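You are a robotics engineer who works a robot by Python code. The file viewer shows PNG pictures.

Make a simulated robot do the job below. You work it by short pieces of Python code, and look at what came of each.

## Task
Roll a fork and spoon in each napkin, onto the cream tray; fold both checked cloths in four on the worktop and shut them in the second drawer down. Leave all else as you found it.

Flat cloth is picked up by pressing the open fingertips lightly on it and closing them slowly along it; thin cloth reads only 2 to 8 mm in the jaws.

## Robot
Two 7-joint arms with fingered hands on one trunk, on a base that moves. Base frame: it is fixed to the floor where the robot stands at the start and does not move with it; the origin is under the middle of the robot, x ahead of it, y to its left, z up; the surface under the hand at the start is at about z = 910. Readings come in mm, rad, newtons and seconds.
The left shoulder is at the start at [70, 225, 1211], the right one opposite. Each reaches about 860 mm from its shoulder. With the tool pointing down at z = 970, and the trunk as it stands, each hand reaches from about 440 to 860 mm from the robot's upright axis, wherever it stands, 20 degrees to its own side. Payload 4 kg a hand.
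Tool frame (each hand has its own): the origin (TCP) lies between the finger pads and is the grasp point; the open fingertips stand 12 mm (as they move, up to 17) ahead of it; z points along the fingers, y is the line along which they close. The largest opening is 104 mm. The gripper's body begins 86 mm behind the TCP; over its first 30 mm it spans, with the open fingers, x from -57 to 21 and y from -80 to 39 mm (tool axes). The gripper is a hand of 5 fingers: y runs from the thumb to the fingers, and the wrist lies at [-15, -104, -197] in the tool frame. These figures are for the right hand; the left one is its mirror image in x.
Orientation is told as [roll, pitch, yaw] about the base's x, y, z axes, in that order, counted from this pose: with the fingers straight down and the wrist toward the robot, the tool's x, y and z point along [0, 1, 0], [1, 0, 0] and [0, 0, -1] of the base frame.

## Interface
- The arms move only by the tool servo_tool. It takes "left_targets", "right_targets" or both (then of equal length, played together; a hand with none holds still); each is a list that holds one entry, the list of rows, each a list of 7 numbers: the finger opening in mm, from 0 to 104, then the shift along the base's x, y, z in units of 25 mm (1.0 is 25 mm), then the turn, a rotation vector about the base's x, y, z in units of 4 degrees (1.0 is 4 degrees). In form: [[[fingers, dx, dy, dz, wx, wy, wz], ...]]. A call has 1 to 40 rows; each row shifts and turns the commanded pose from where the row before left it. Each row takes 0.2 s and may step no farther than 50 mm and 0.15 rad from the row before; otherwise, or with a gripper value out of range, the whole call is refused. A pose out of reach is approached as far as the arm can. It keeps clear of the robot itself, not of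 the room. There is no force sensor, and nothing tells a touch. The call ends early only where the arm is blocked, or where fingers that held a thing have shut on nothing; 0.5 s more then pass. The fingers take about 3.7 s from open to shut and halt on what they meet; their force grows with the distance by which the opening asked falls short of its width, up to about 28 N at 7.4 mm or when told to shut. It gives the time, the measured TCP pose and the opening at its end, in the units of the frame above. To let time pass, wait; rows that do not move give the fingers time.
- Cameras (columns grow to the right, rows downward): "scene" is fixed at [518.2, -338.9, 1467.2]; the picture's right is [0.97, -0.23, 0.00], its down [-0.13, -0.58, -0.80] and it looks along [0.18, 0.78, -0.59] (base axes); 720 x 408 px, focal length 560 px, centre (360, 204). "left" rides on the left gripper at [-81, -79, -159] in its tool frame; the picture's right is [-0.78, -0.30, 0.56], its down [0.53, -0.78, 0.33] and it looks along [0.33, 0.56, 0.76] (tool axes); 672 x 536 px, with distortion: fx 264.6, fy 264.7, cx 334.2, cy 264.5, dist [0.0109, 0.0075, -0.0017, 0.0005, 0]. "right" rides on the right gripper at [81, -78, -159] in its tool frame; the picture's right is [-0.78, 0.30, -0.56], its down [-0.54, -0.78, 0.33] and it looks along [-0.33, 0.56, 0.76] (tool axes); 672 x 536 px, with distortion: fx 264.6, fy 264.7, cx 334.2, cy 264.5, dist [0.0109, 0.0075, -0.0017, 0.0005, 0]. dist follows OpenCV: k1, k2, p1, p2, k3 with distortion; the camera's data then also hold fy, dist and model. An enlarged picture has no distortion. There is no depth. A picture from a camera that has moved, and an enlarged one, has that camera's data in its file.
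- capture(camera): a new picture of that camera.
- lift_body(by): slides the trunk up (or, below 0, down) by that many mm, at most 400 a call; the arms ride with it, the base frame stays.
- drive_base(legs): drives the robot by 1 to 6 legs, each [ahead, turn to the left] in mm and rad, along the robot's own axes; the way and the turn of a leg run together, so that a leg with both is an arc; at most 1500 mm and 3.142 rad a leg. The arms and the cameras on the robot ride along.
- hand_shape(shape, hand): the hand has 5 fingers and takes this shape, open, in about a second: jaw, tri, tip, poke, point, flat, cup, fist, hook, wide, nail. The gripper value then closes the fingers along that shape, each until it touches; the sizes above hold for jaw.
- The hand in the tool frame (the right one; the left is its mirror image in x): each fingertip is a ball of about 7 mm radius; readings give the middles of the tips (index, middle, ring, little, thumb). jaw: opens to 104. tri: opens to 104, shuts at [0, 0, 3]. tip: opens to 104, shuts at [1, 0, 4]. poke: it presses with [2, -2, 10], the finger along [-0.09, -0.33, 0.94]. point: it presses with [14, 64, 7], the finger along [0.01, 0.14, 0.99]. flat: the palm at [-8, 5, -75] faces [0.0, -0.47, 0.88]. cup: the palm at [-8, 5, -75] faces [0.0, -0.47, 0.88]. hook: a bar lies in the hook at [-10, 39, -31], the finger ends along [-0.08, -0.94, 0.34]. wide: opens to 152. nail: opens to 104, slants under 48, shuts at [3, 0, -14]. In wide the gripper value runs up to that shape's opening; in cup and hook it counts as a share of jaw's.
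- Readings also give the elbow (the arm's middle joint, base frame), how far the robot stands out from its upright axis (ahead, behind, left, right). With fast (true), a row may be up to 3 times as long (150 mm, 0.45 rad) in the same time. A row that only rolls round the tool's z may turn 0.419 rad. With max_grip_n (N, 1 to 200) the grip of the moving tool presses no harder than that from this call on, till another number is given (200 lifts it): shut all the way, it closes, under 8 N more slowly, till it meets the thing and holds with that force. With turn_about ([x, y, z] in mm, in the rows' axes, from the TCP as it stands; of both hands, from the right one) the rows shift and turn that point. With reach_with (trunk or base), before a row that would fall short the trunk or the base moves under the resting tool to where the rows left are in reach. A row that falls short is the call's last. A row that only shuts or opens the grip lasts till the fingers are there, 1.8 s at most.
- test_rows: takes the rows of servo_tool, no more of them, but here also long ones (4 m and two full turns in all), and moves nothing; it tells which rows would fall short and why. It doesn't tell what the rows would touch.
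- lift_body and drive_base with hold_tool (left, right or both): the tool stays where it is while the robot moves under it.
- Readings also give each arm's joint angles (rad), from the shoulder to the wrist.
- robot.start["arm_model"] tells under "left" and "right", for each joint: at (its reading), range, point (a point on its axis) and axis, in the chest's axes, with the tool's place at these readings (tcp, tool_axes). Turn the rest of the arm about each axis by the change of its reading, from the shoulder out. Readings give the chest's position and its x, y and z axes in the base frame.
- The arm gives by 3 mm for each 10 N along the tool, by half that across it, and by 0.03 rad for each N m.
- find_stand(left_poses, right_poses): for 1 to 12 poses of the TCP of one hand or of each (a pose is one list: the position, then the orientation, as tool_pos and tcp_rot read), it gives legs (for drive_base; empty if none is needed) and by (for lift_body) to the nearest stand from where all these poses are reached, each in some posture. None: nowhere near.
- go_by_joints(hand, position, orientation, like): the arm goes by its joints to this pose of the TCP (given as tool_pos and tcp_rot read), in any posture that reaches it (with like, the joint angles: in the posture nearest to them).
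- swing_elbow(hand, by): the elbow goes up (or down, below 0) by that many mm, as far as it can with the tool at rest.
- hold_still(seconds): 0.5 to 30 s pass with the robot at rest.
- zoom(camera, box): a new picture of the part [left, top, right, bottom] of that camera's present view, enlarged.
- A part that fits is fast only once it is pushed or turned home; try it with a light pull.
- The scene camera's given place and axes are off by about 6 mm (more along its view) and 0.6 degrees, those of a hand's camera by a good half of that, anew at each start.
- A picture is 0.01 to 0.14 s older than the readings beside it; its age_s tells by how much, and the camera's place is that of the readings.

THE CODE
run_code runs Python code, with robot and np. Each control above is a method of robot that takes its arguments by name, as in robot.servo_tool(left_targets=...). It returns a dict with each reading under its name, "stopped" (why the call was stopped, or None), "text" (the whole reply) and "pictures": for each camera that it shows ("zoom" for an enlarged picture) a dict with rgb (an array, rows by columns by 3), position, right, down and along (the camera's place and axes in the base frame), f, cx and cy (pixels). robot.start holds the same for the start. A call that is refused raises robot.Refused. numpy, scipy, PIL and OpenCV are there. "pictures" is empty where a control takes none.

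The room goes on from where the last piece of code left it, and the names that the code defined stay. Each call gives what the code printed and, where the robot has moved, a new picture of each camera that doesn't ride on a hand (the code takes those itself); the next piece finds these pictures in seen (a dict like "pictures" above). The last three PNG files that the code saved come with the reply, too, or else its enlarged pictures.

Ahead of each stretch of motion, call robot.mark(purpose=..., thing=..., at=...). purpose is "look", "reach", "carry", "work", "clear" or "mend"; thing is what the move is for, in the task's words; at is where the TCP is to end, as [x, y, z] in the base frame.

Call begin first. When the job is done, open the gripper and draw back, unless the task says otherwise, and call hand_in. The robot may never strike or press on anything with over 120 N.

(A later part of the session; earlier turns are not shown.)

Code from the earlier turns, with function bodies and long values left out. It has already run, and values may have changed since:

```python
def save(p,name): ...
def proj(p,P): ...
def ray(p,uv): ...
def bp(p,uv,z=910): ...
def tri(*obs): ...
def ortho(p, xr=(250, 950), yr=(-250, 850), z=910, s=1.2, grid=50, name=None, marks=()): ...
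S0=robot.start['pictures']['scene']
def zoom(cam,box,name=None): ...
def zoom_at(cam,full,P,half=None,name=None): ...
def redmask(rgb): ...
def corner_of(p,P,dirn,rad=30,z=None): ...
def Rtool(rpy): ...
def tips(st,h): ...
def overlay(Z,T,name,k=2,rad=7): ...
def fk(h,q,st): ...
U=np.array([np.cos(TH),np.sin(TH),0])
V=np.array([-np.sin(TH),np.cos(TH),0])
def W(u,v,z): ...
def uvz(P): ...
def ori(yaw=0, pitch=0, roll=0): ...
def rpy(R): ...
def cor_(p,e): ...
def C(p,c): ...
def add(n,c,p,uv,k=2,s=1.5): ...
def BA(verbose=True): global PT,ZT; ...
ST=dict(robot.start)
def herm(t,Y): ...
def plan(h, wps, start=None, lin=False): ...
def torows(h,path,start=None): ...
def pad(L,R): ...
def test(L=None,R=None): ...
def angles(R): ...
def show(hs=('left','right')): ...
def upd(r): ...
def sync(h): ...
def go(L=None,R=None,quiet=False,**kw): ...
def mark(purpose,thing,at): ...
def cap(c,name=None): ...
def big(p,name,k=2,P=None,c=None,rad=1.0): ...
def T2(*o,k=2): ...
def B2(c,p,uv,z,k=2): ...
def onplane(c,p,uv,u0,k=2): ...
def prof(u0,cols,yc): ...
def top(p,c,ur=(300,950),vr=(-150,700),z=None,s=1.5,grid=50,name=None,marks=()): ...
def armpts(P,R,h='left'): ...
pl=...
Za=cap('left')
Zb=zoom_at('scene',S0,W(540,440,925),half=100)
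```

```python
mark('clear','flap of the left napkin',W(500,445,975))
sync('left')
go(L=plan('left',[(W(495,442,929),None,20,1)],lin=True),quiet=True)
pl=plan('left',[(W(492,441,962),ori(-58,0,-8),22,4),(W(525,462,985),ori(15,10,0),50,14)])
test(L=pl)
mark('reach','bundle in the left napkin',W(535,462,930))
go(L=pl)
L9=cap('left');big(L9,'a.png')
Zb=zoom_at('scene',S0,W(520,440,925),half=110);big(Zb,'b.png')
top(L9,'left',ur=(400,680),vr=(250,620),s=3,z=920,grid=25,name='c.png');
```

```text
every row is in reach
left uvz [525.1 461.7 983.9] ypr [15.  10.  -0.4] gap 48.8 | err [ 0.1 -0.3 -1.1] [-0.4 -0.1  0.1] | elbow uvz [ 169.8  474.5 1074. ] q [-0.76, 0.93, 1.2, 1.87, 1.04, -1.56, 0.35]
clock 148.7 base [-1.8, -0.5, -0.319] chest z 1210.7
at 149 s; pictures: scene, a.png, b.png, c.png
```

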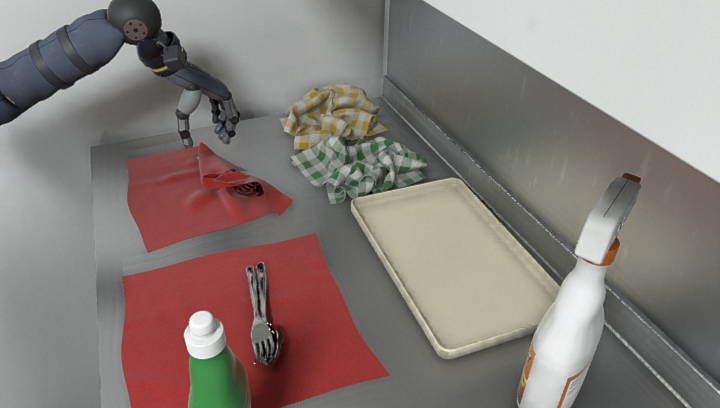

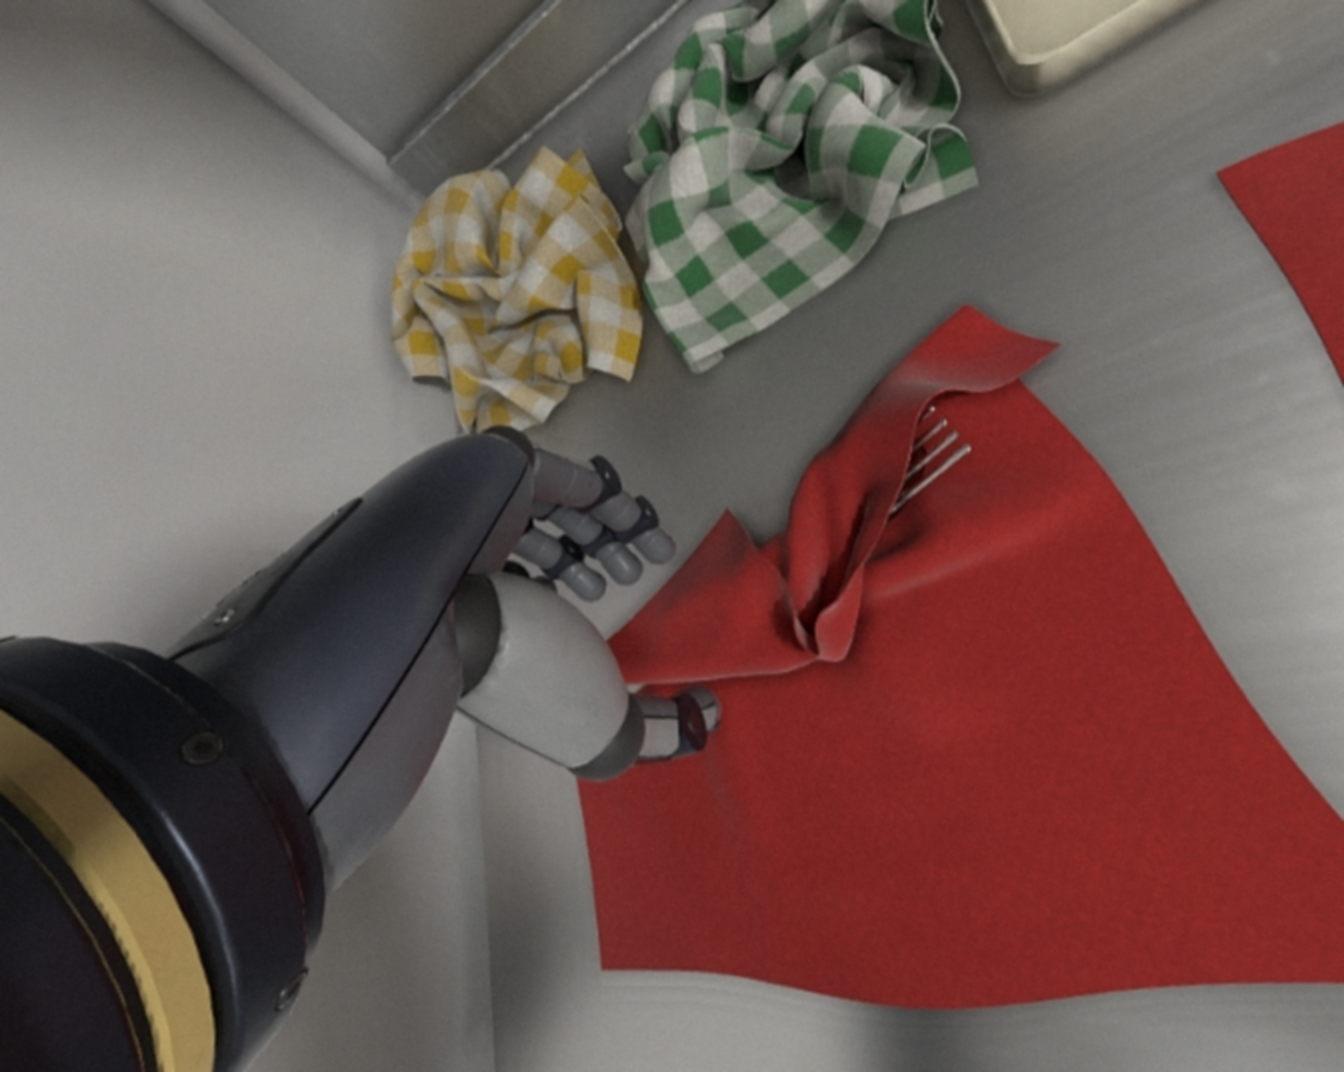

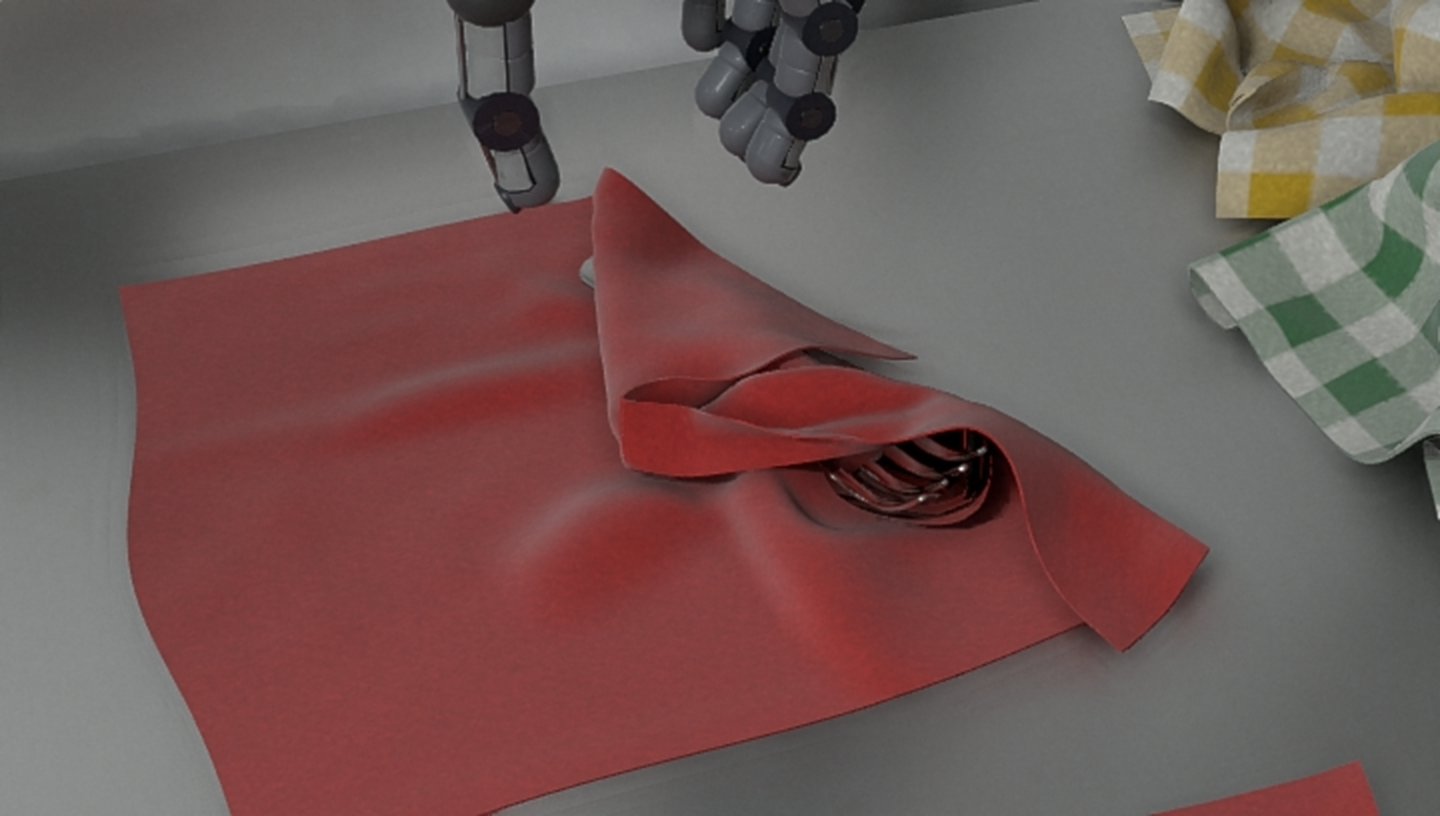

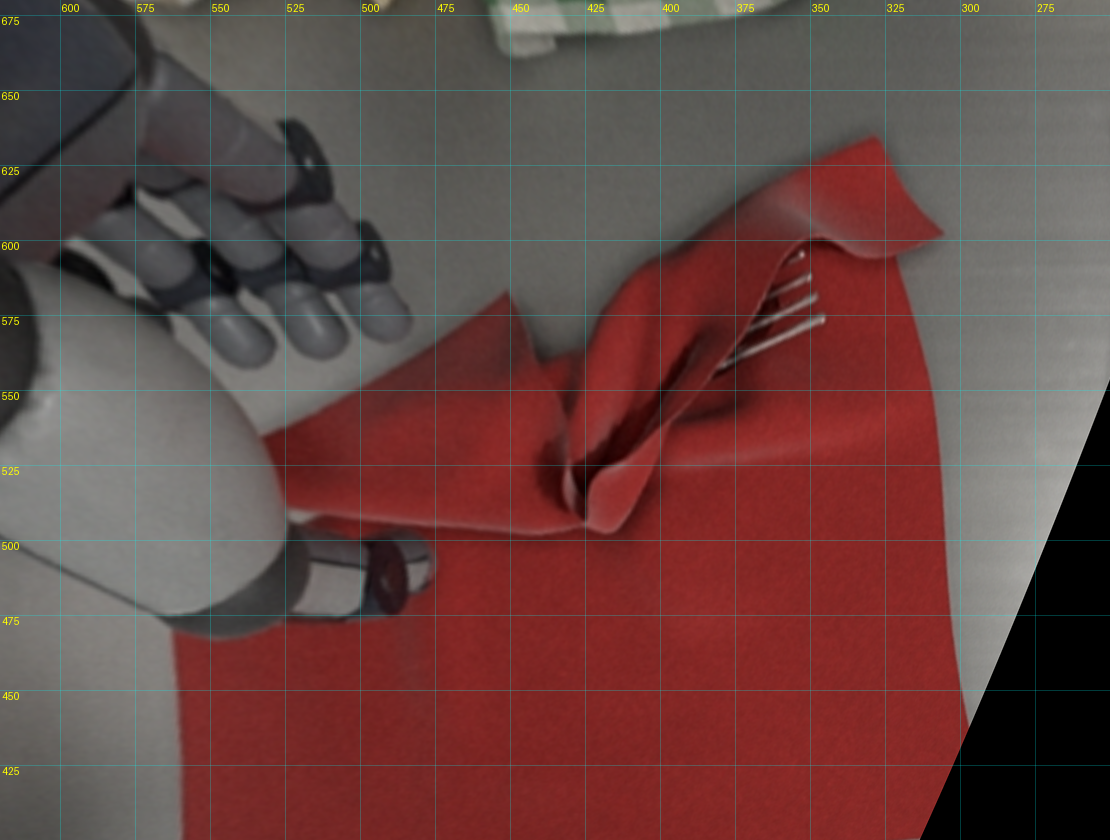

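```python
sync('left')
def fwd(yaw): a=np.radians(yaw);return np.cos(a)*U+np.sin(a)*V
def side(yaw): a=np.radians(yaw);return -np.sin(a)*U+np.cos(a)*V
def tcp_for_finger(A,yaw,pitch,s,zc,op):
    # TCP so that the finger tips' middles are s ahead of A, at height zc
    h=op/2+7;p=np.radians(pitch)
    P=A+fwd(yaw)*(s-h*np.cos(p)+3.7*np.sin(p));P[2]=zc+h*np.sin(p)+3.7*np.cos(p);return P
A=W(542,436,0);yw=22;pt=25
P1=tcp_for_finger(A,yw,pt,33,921.5,50);P2=tcp_for_finger(A,yw,pt,11,921,14)
print(uvz(P1),uvz(P2))
pl=plan('left',[(P1+[0,0,14]+fwd(yw)*3,ori(yw,pt,0),50,5),(P1,None,50,3)])
test(L=pl);go(L=pl);print(uvz(tips(ST,'left')))
mark('work','roll the left napkin',P2)
go(L=plan('left',[(P2,None,14,7),(None,None,0,3),(None,None,0,1)],lin=True),max_grip_n=10);print(ST['left_fingertips'],uvz(tips(ST,'left')))
Za=zoom_at('left',cap('left'),P2,half=200);big(Za,'a.png')
Zb=zoom_at('scene',S0,W(530,440,925),half=90);big(Zb,'b.png')
```

```text
[547.2 438.1 938.4] [541.9 436.  930.3]
every row is in reach
left uvz [546.6 438.5 938.5] ypr [21.9 25.2 -0.1] gap 48.8 | err [-0.6  0.4  0.1] [-0.2  0.1 -0. ] | elbow uvz [ 226.3  482.4 1113. ] q [-0.73, 1.15, 0.94, 1.65, 1.16, -1.57, 0.55]
clock 150.5 base [-1.8, -0.5, -0.319] chest z 1210.2
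[[574.3 443.6 921.1]
 [567.9 458.9 920.6]
 [563.  474.6 925.5]
 [564.1 491.  935.6]
 [517.5 427.6 948.7]]
left uvz [541.7 436.  930.5] ypr [21.8 25.2 -0.1] gap 7.1 | err [-0.2  0.1  0.2] [-0.2  0.1 -0.2] | elbow uvz [ 221.2  482.1 1108. ] q [-0.74, 1.13, 0.93, 1.66, 1.15, -1.56, 0.55]
clock 153.6 base [-1.8, -0.5, -0.319] chest z 1210.2
[[-6.0, 9.2, 4.4], [10.5, 9.0, 3.1], [28.0, 5.2, 0.1], [42.2, 5.9, -11.8], [-1.0, -12.3, 2.9]] [[549.9 432.9 922.6]
 [544.2 448.3 923.8]
 [535.6 463.8 928.1]
 [535.6 479.1 938.6]
 [530.6 430.5 933.1]]
at 154 s; pictures: scene, a.png, b.png
```

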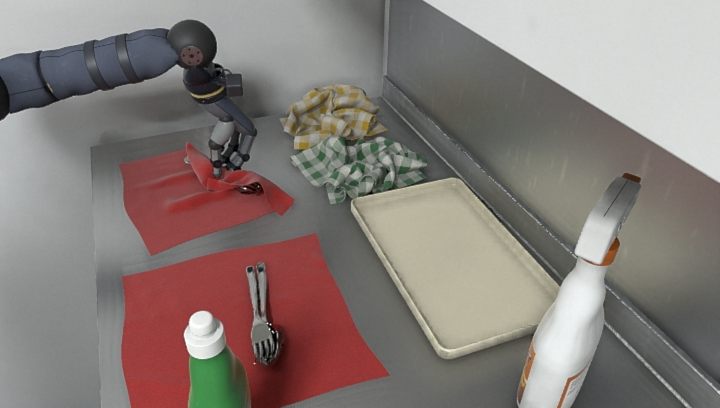

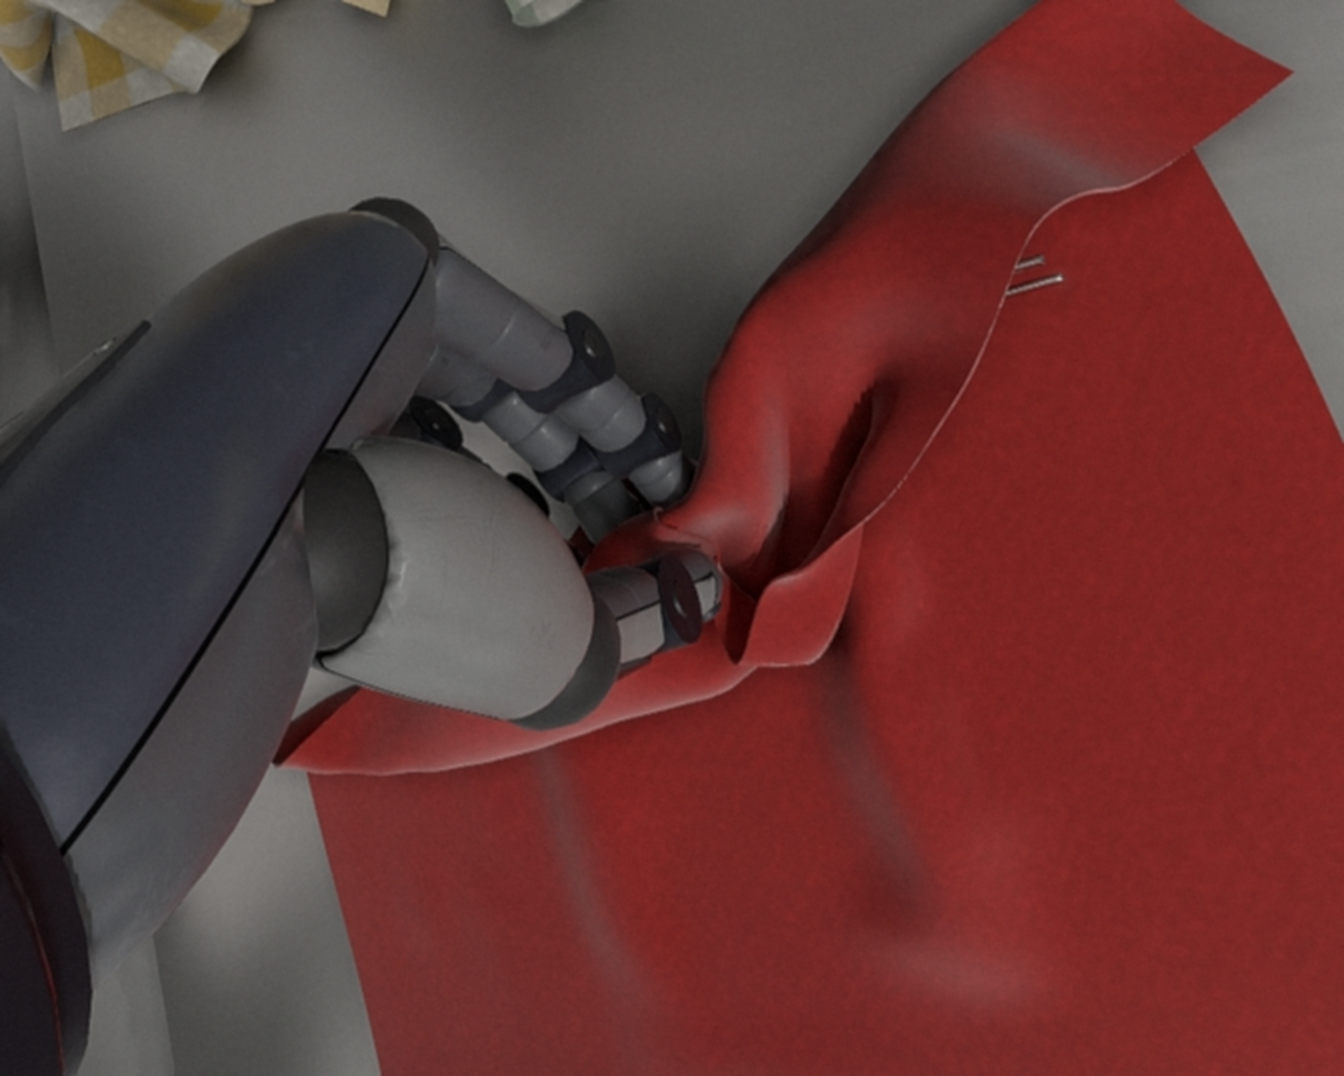

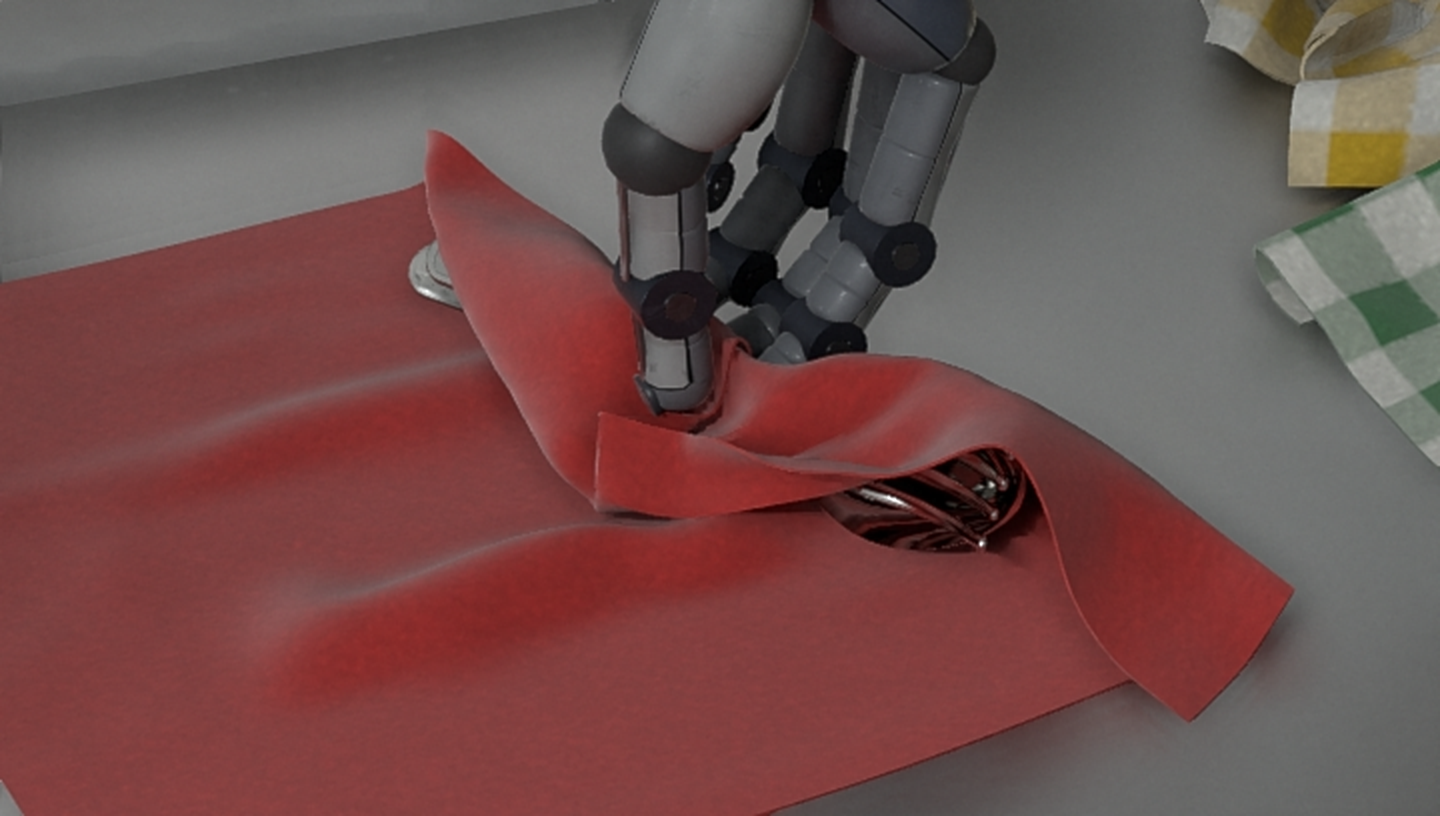

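```python
P3=W(538,434,944)
pl=plan('left',[(W(541,435,938),ori(20,12,0),0,3),(P3,ori(15,-25,0),0,7)])
test(L=pl);go(L=pl);print(ST['left_fingertips'])
Za=zoom_at('left',cap('left'),P3,half=260);big(Za,'a.png')
Zb=zoom_at('scene',S0,W(530,440,925),half=90);big(Zb,'b.png')
```

```text
every row is in reach
left uvz [538.3 433.8 944.2] ypr [ 15.  -25.3   0. ] gap 2.8 | err [ 0.3 -0.2  0.2] [ 0.1 -0.3 -0. ] | elbow uvz [  60.9  410.6 1002. ] q [-0.78, 0.5, 1.0, 2.18, 0.53, -0.84, 0.45]
clock 156.1 base [-1.8, -0.5, -0.319] chest z 1209.7
[[-5.2, 7.4, 4.1], [11.6, 7.0, 4.0], [28.3, 2.6, 1.2], [43.2, 3.7, -12.2], [-1.0, -12.3, 2.9]]
at 157 s; pictures: scene, a.png, b.png
```

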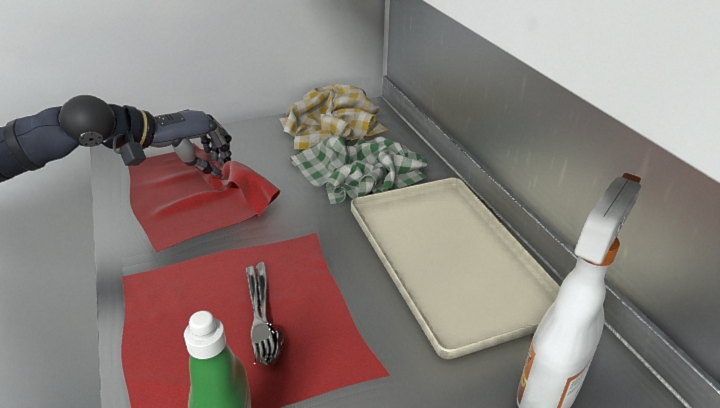

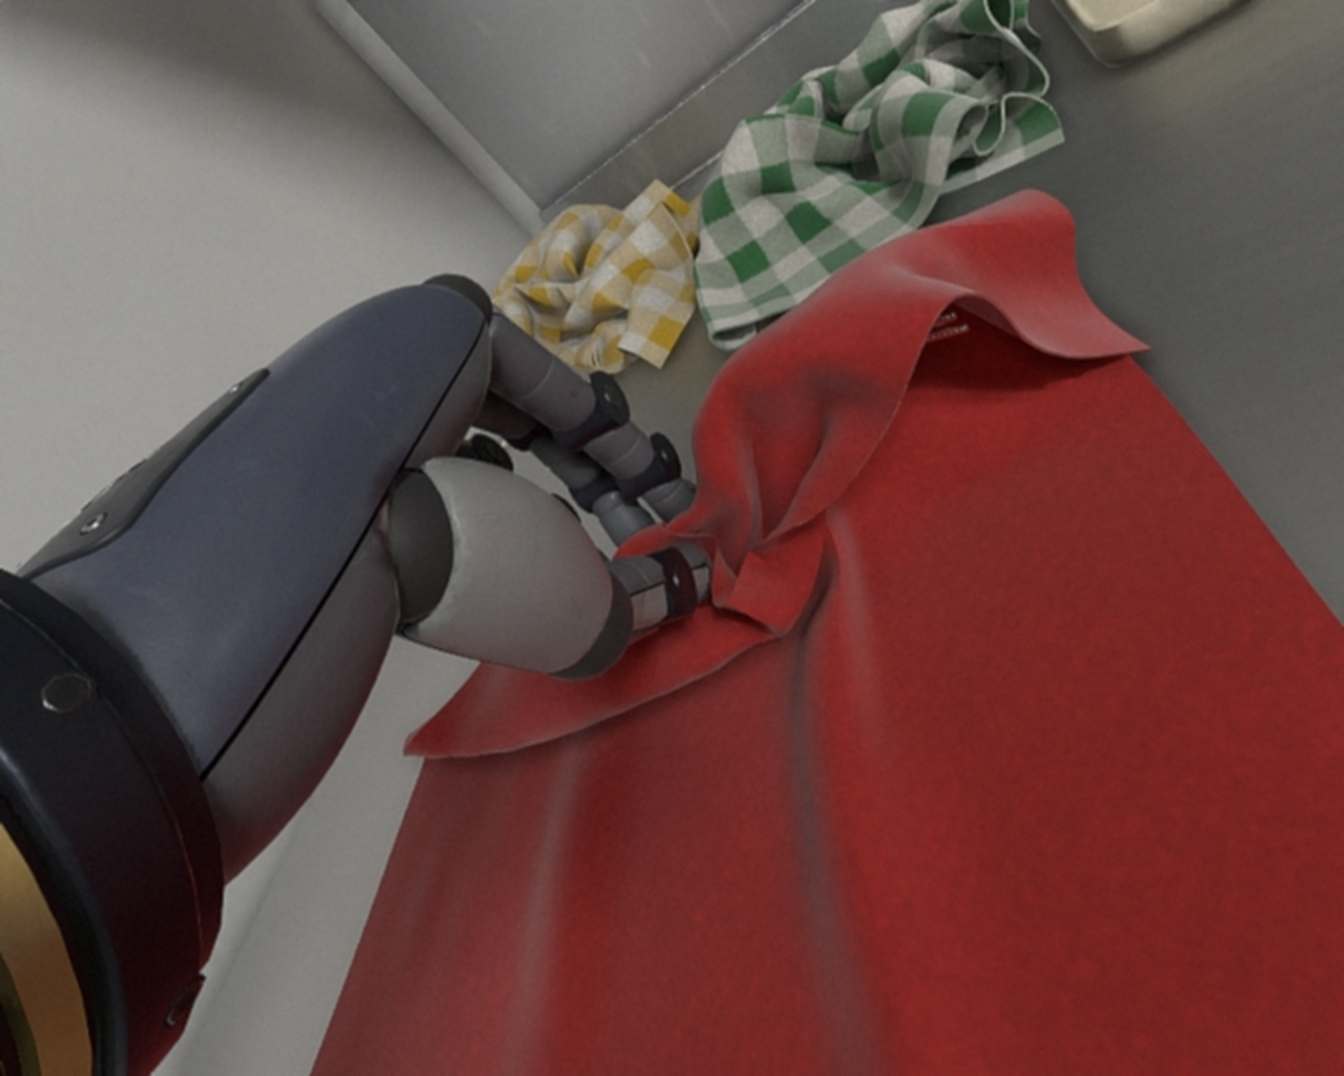

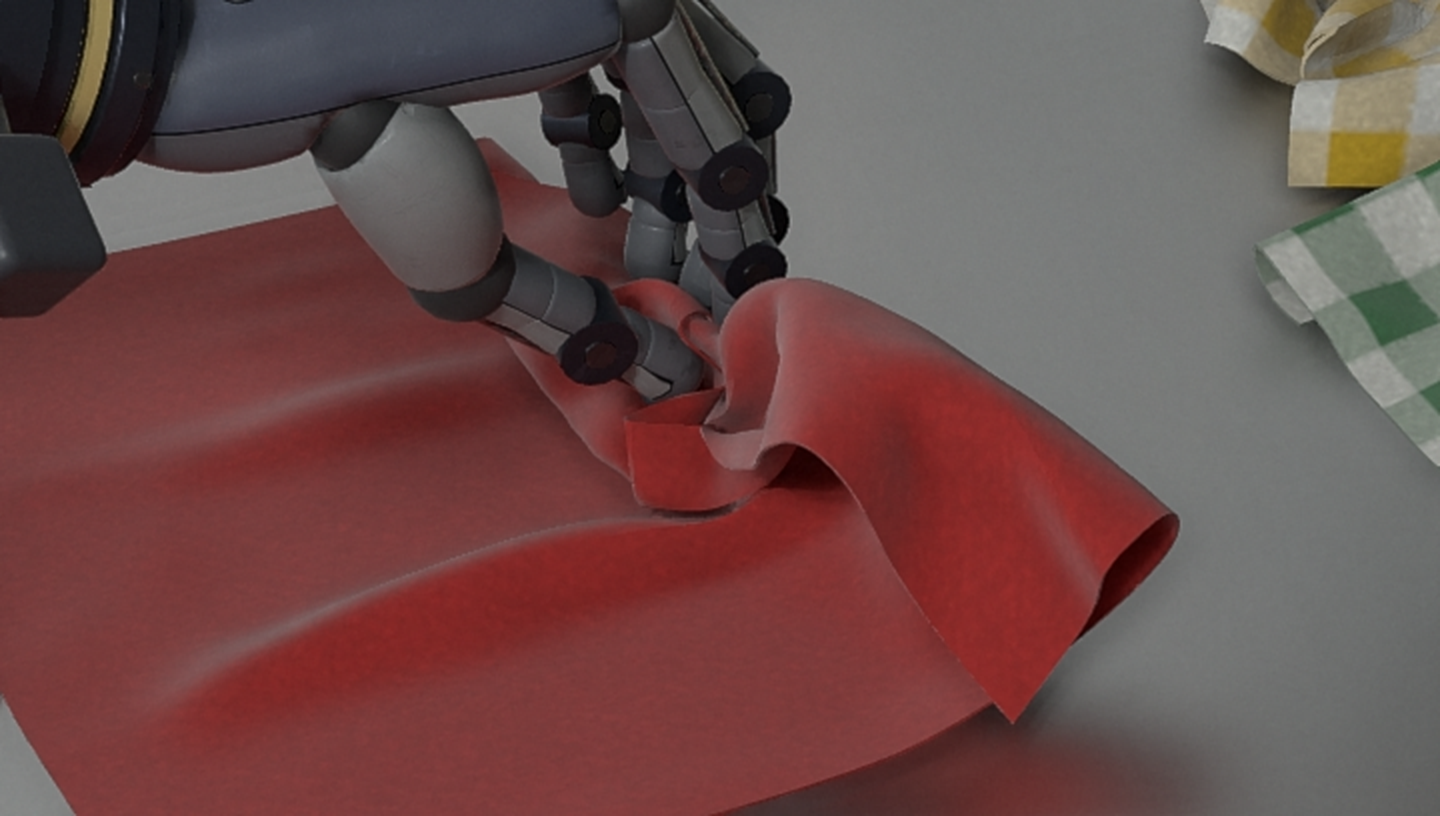

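```python
yw=10
P4=W(528,432,942)
pl=plan('left',[(P4,ori(yw,-54,0),0,6)])
print(armpts(*pl[-1][:2]));test(L=pl);go(L=pl);print(ST['left_fingertips'])
Za=zoom_at('left',cap('left'),P4,half=260);big(Za,'a.png')
Zb=zoom_at('scene',S0,W(530,440,925),half=90);big(Zb,'b.png')
```

```text
{'wrist': array([308.2, 408.5, 973.7]), 'cam': array([370.2, 321.9, 972.4])}
every row is in reach
left uvz [528.2 432.4 941.3] ypr [ 10.1 -54.    0.1] gap 1.2 | err [ 0.2  0.4 -0.7] [0.1 0.  0.2] | elbow uvz [  4.  343.2 972. ] q [-0.77, 0.22, 0.9, 2.06, 0.42, -0.04, 0.28]
clock 158.4 base [-1.8, -0.5, -0.319] chest z 1209.7
[[-5.7, 6.8, 4.2], [11.2, 6.1, 3.8], [27.5, 0.4, 1.3], [42.8, 1.8, -11.9], [-1.1, -12.4, 2.4]]
at 158 s; pictures: scene, a.png, b.png
```

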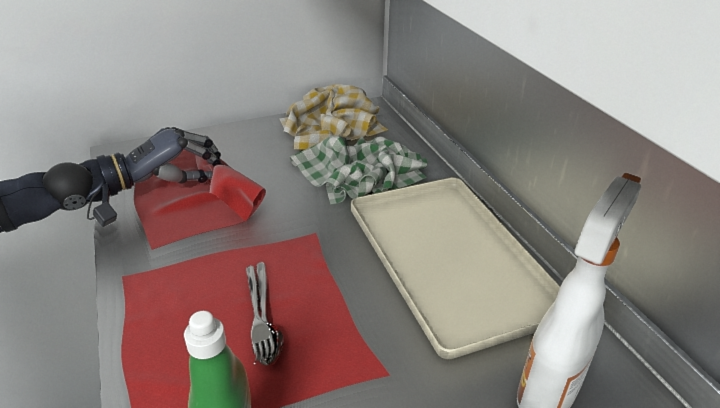

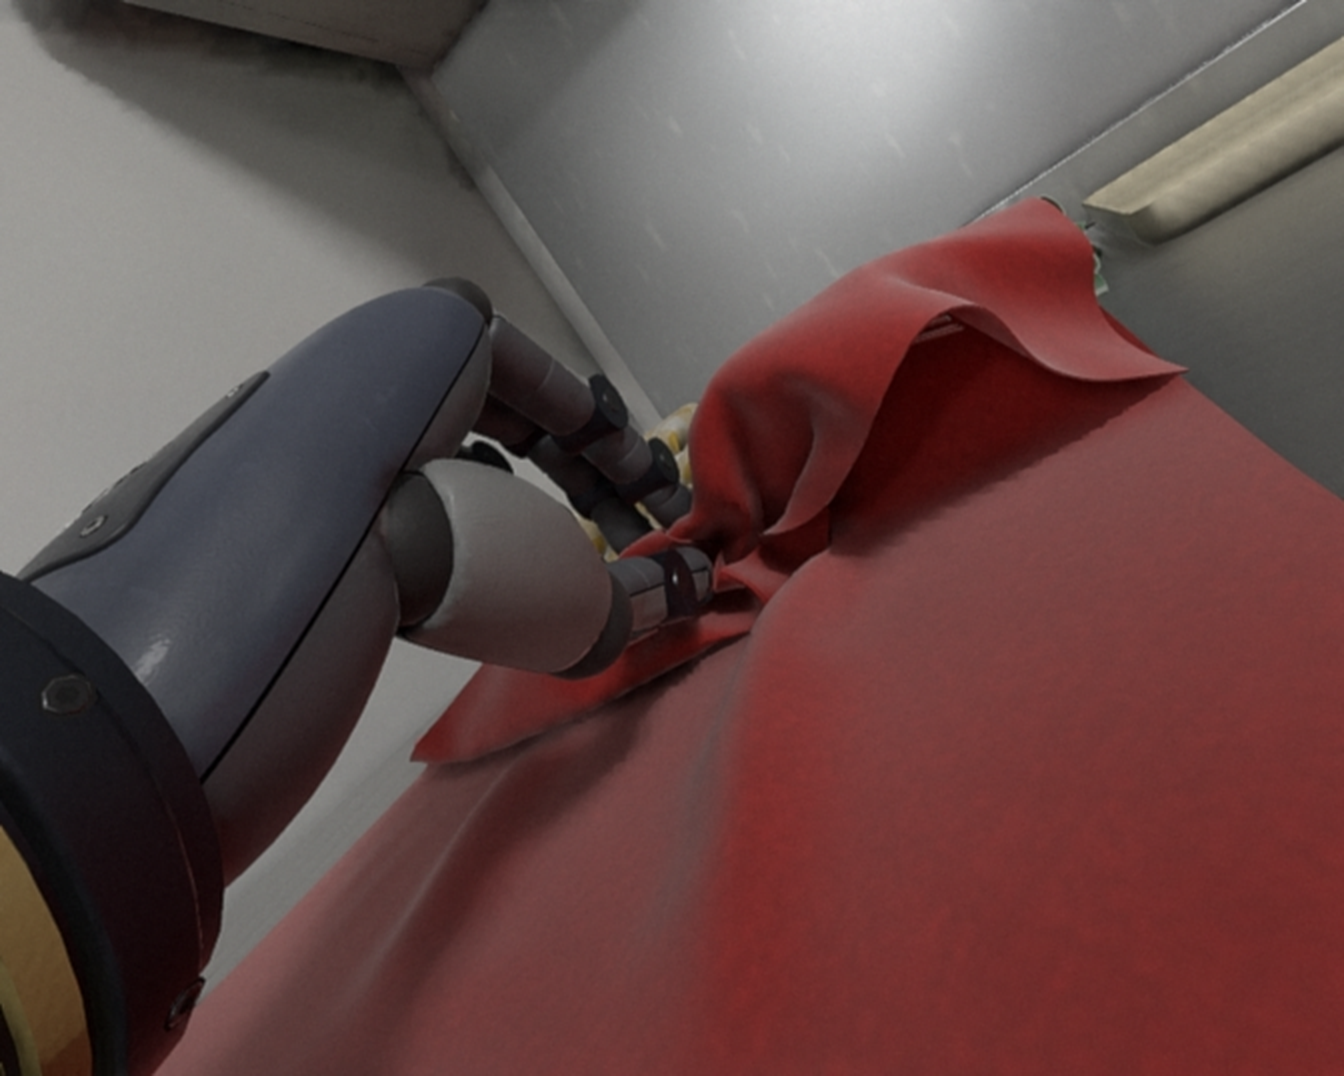

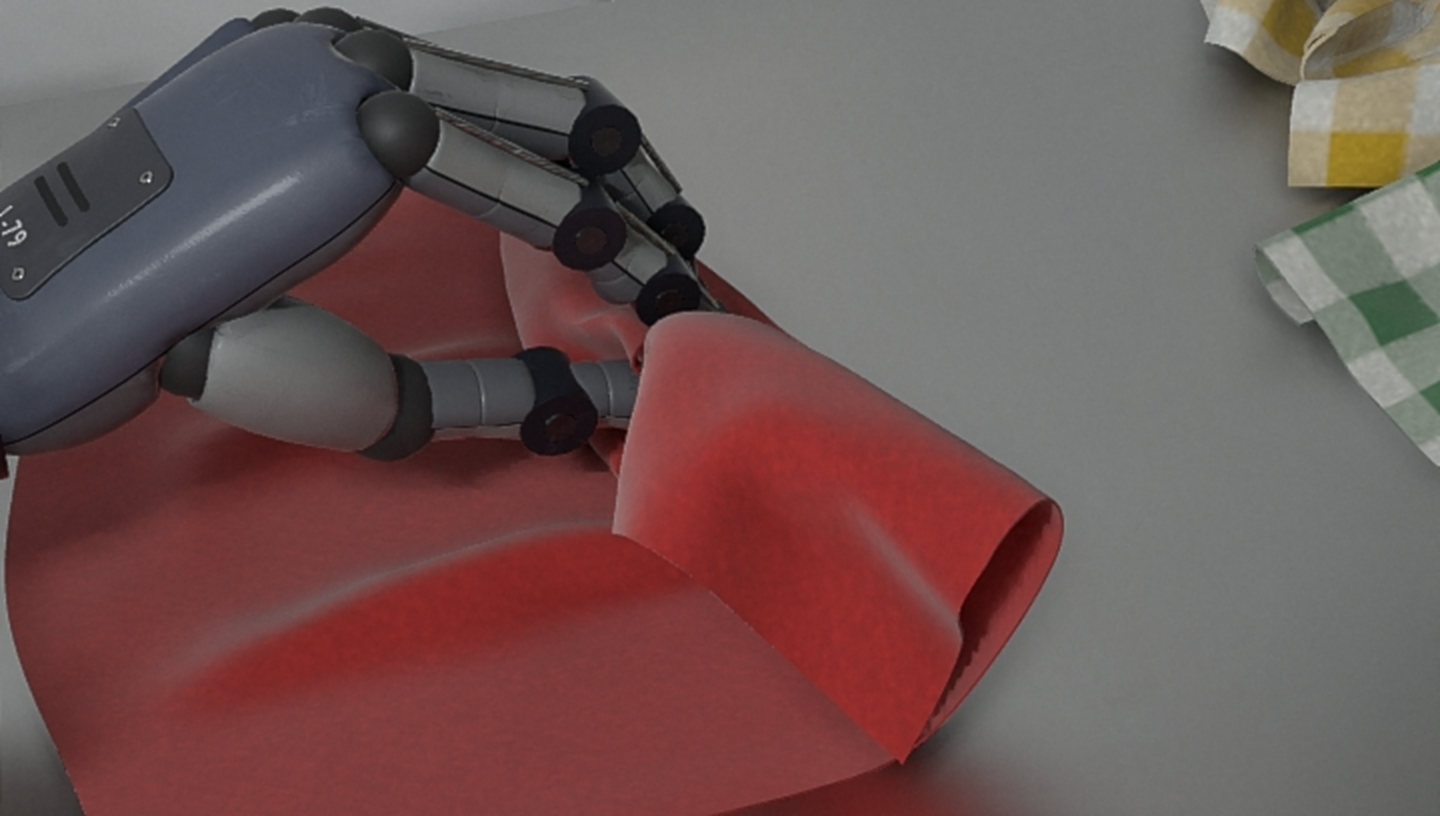

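```python
go(L=plan('left',[(W(518,430,937),None,0,3)]),quiet=True)
go(L=plan('left',[(W(510,429,940),None,26,5)],lin=True),quiet=True)
Zb=zoom_at('scene',S0,W(520,440,925),half=90);big(Zb,'c.png')
pl=plan('left',[(W(494,426,952),ori(yw,-48,0),40,4),(W(505,428,985),ori(yw,-10,0),50,6),(W(520,431,972),ori(yw,22,0),56,6)])
test(L=pl);go(L=pl)
L9=cap('left');top(L9,'left',ur=(400,680),vr=(250,620),s=3,z=922,grid=25,name='a.png');
Zb=zoom_at('scene',S0,W(520,440,925),half=90);big(Zb,'b.png')
```

```text
every row is in reach
left uvz [519.8 431.  972. ] ypr [ 9.9 22.1  0.1] gap 54.7 | err [-0.2  0.   0. ] [ 0.1  0.1 -0.2] | elbow uvz [ 201.2  483.6 1104. ] q [-0.79, 1.07, 1.11, 1.8, 1.18, -1.64, 0.36]
clock 165.0 base [-1.8, -0.5, -0.319] chest z 1210.2
at 165 s; pictures: scene, c.png, a.png, b.png
```

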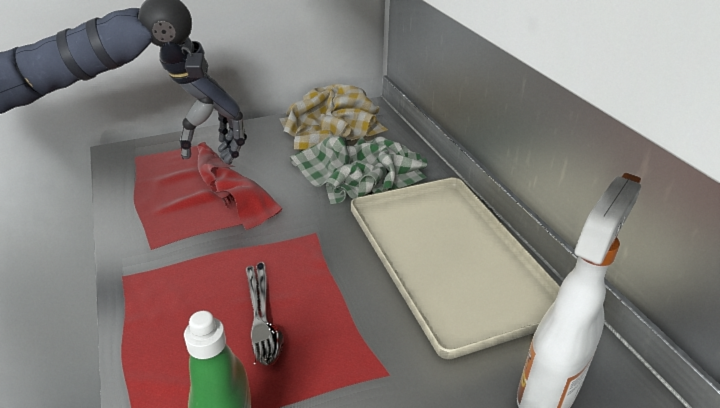

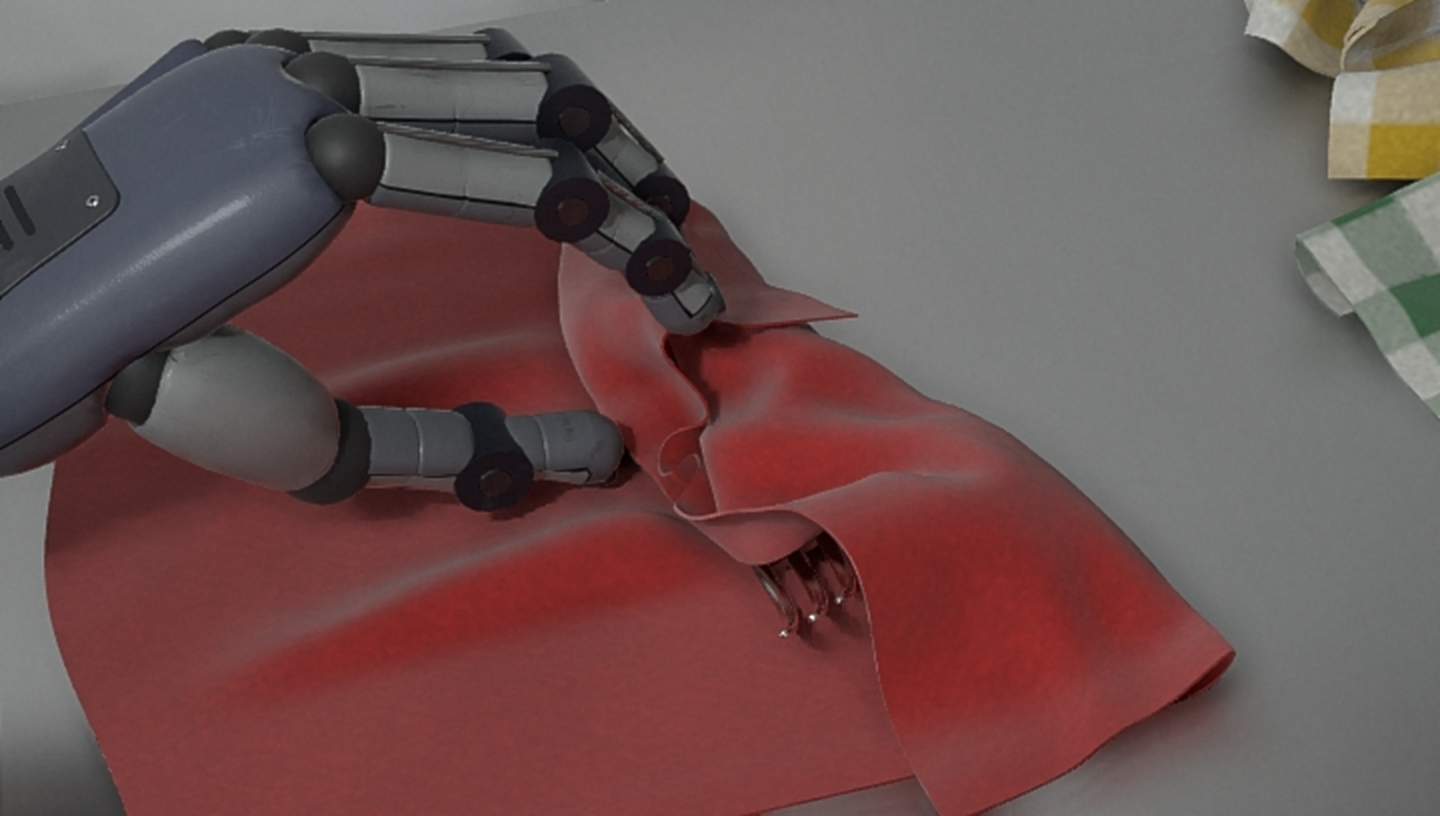

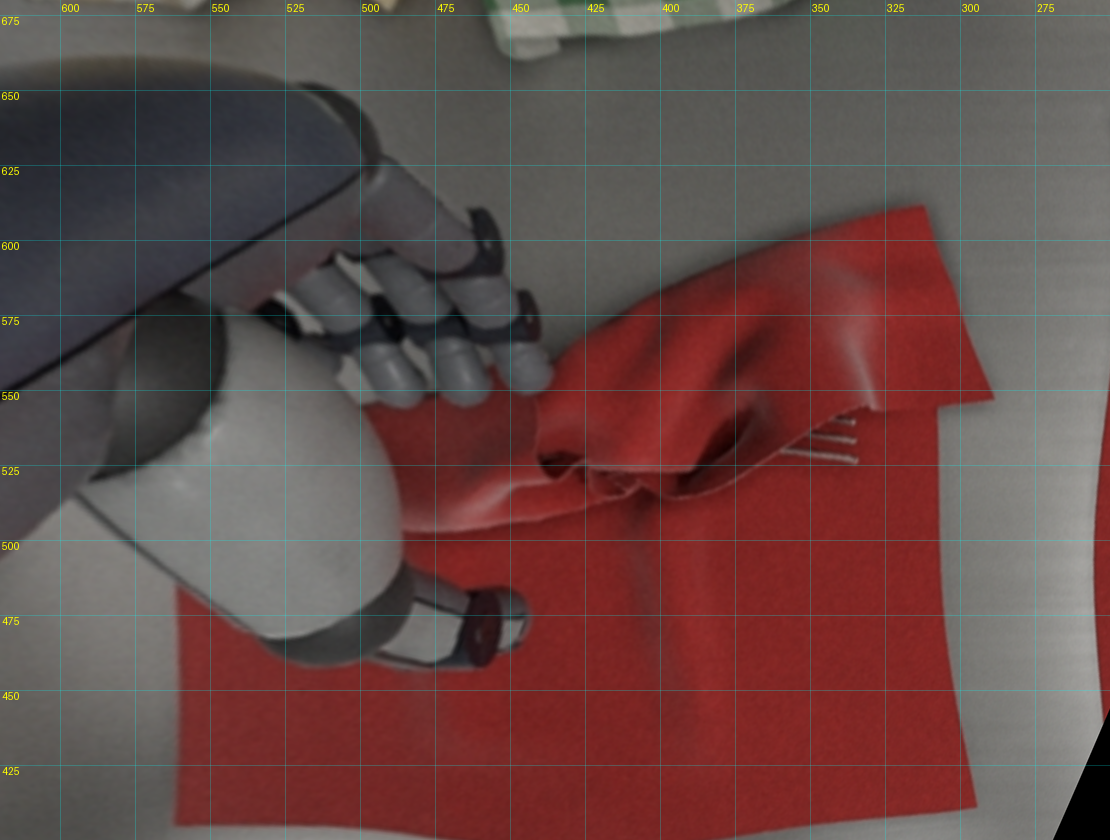

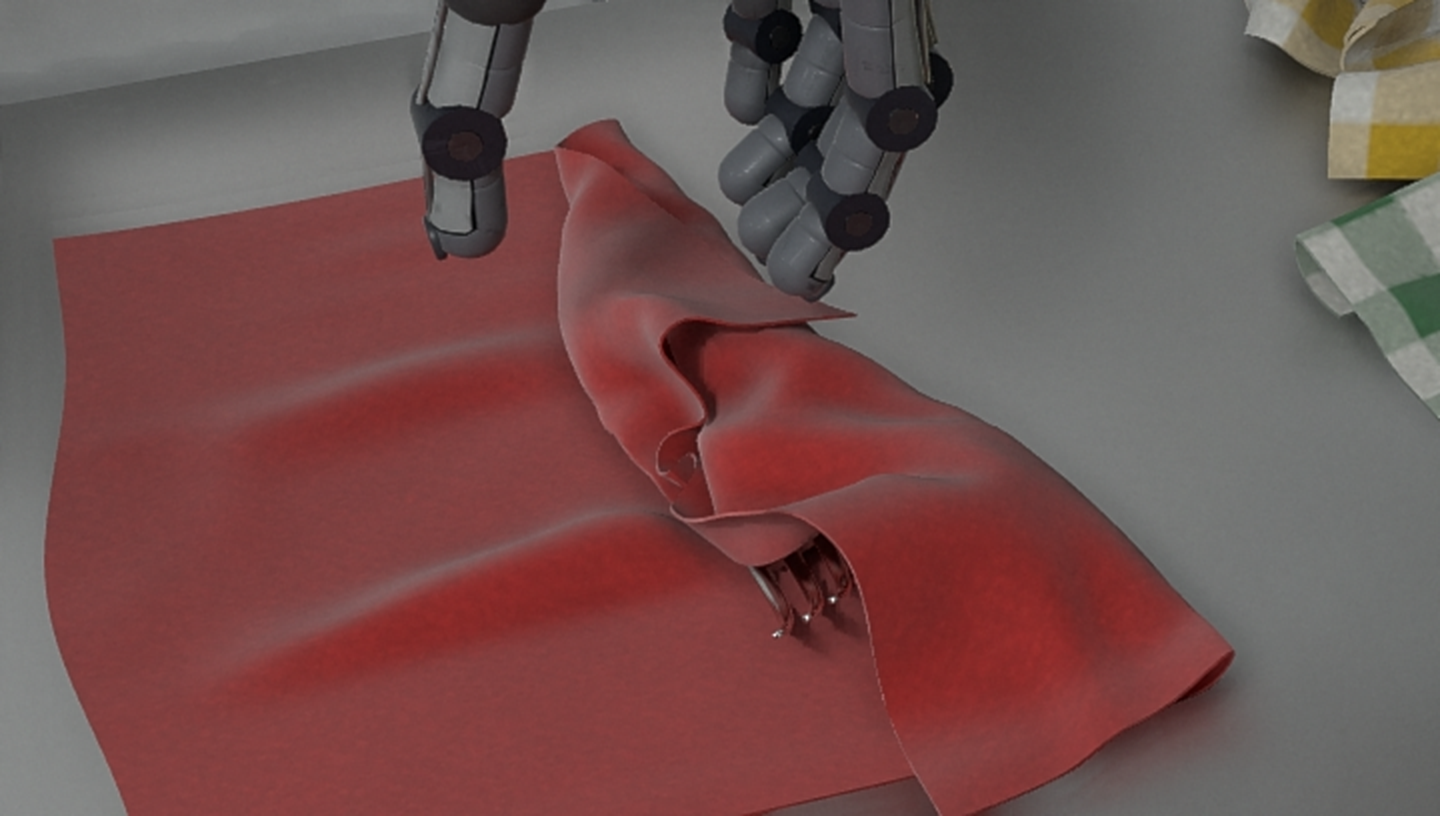

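```python
Zb=zoom_at('scene',S0,W(545,375,925),half=60);big(Zb,'a.png')
Za=zoom_at('left',L9,W(545,385,925),half=140);big(Za,'b.png')
R3=cap('right');uv=proj(R3,W(540,400,925));print(uv)
big(R3,'c.png',k=1)
```

```text
[-145.5 -324. ]
at 165 s; pictures: a.png, b.png, c.png
```

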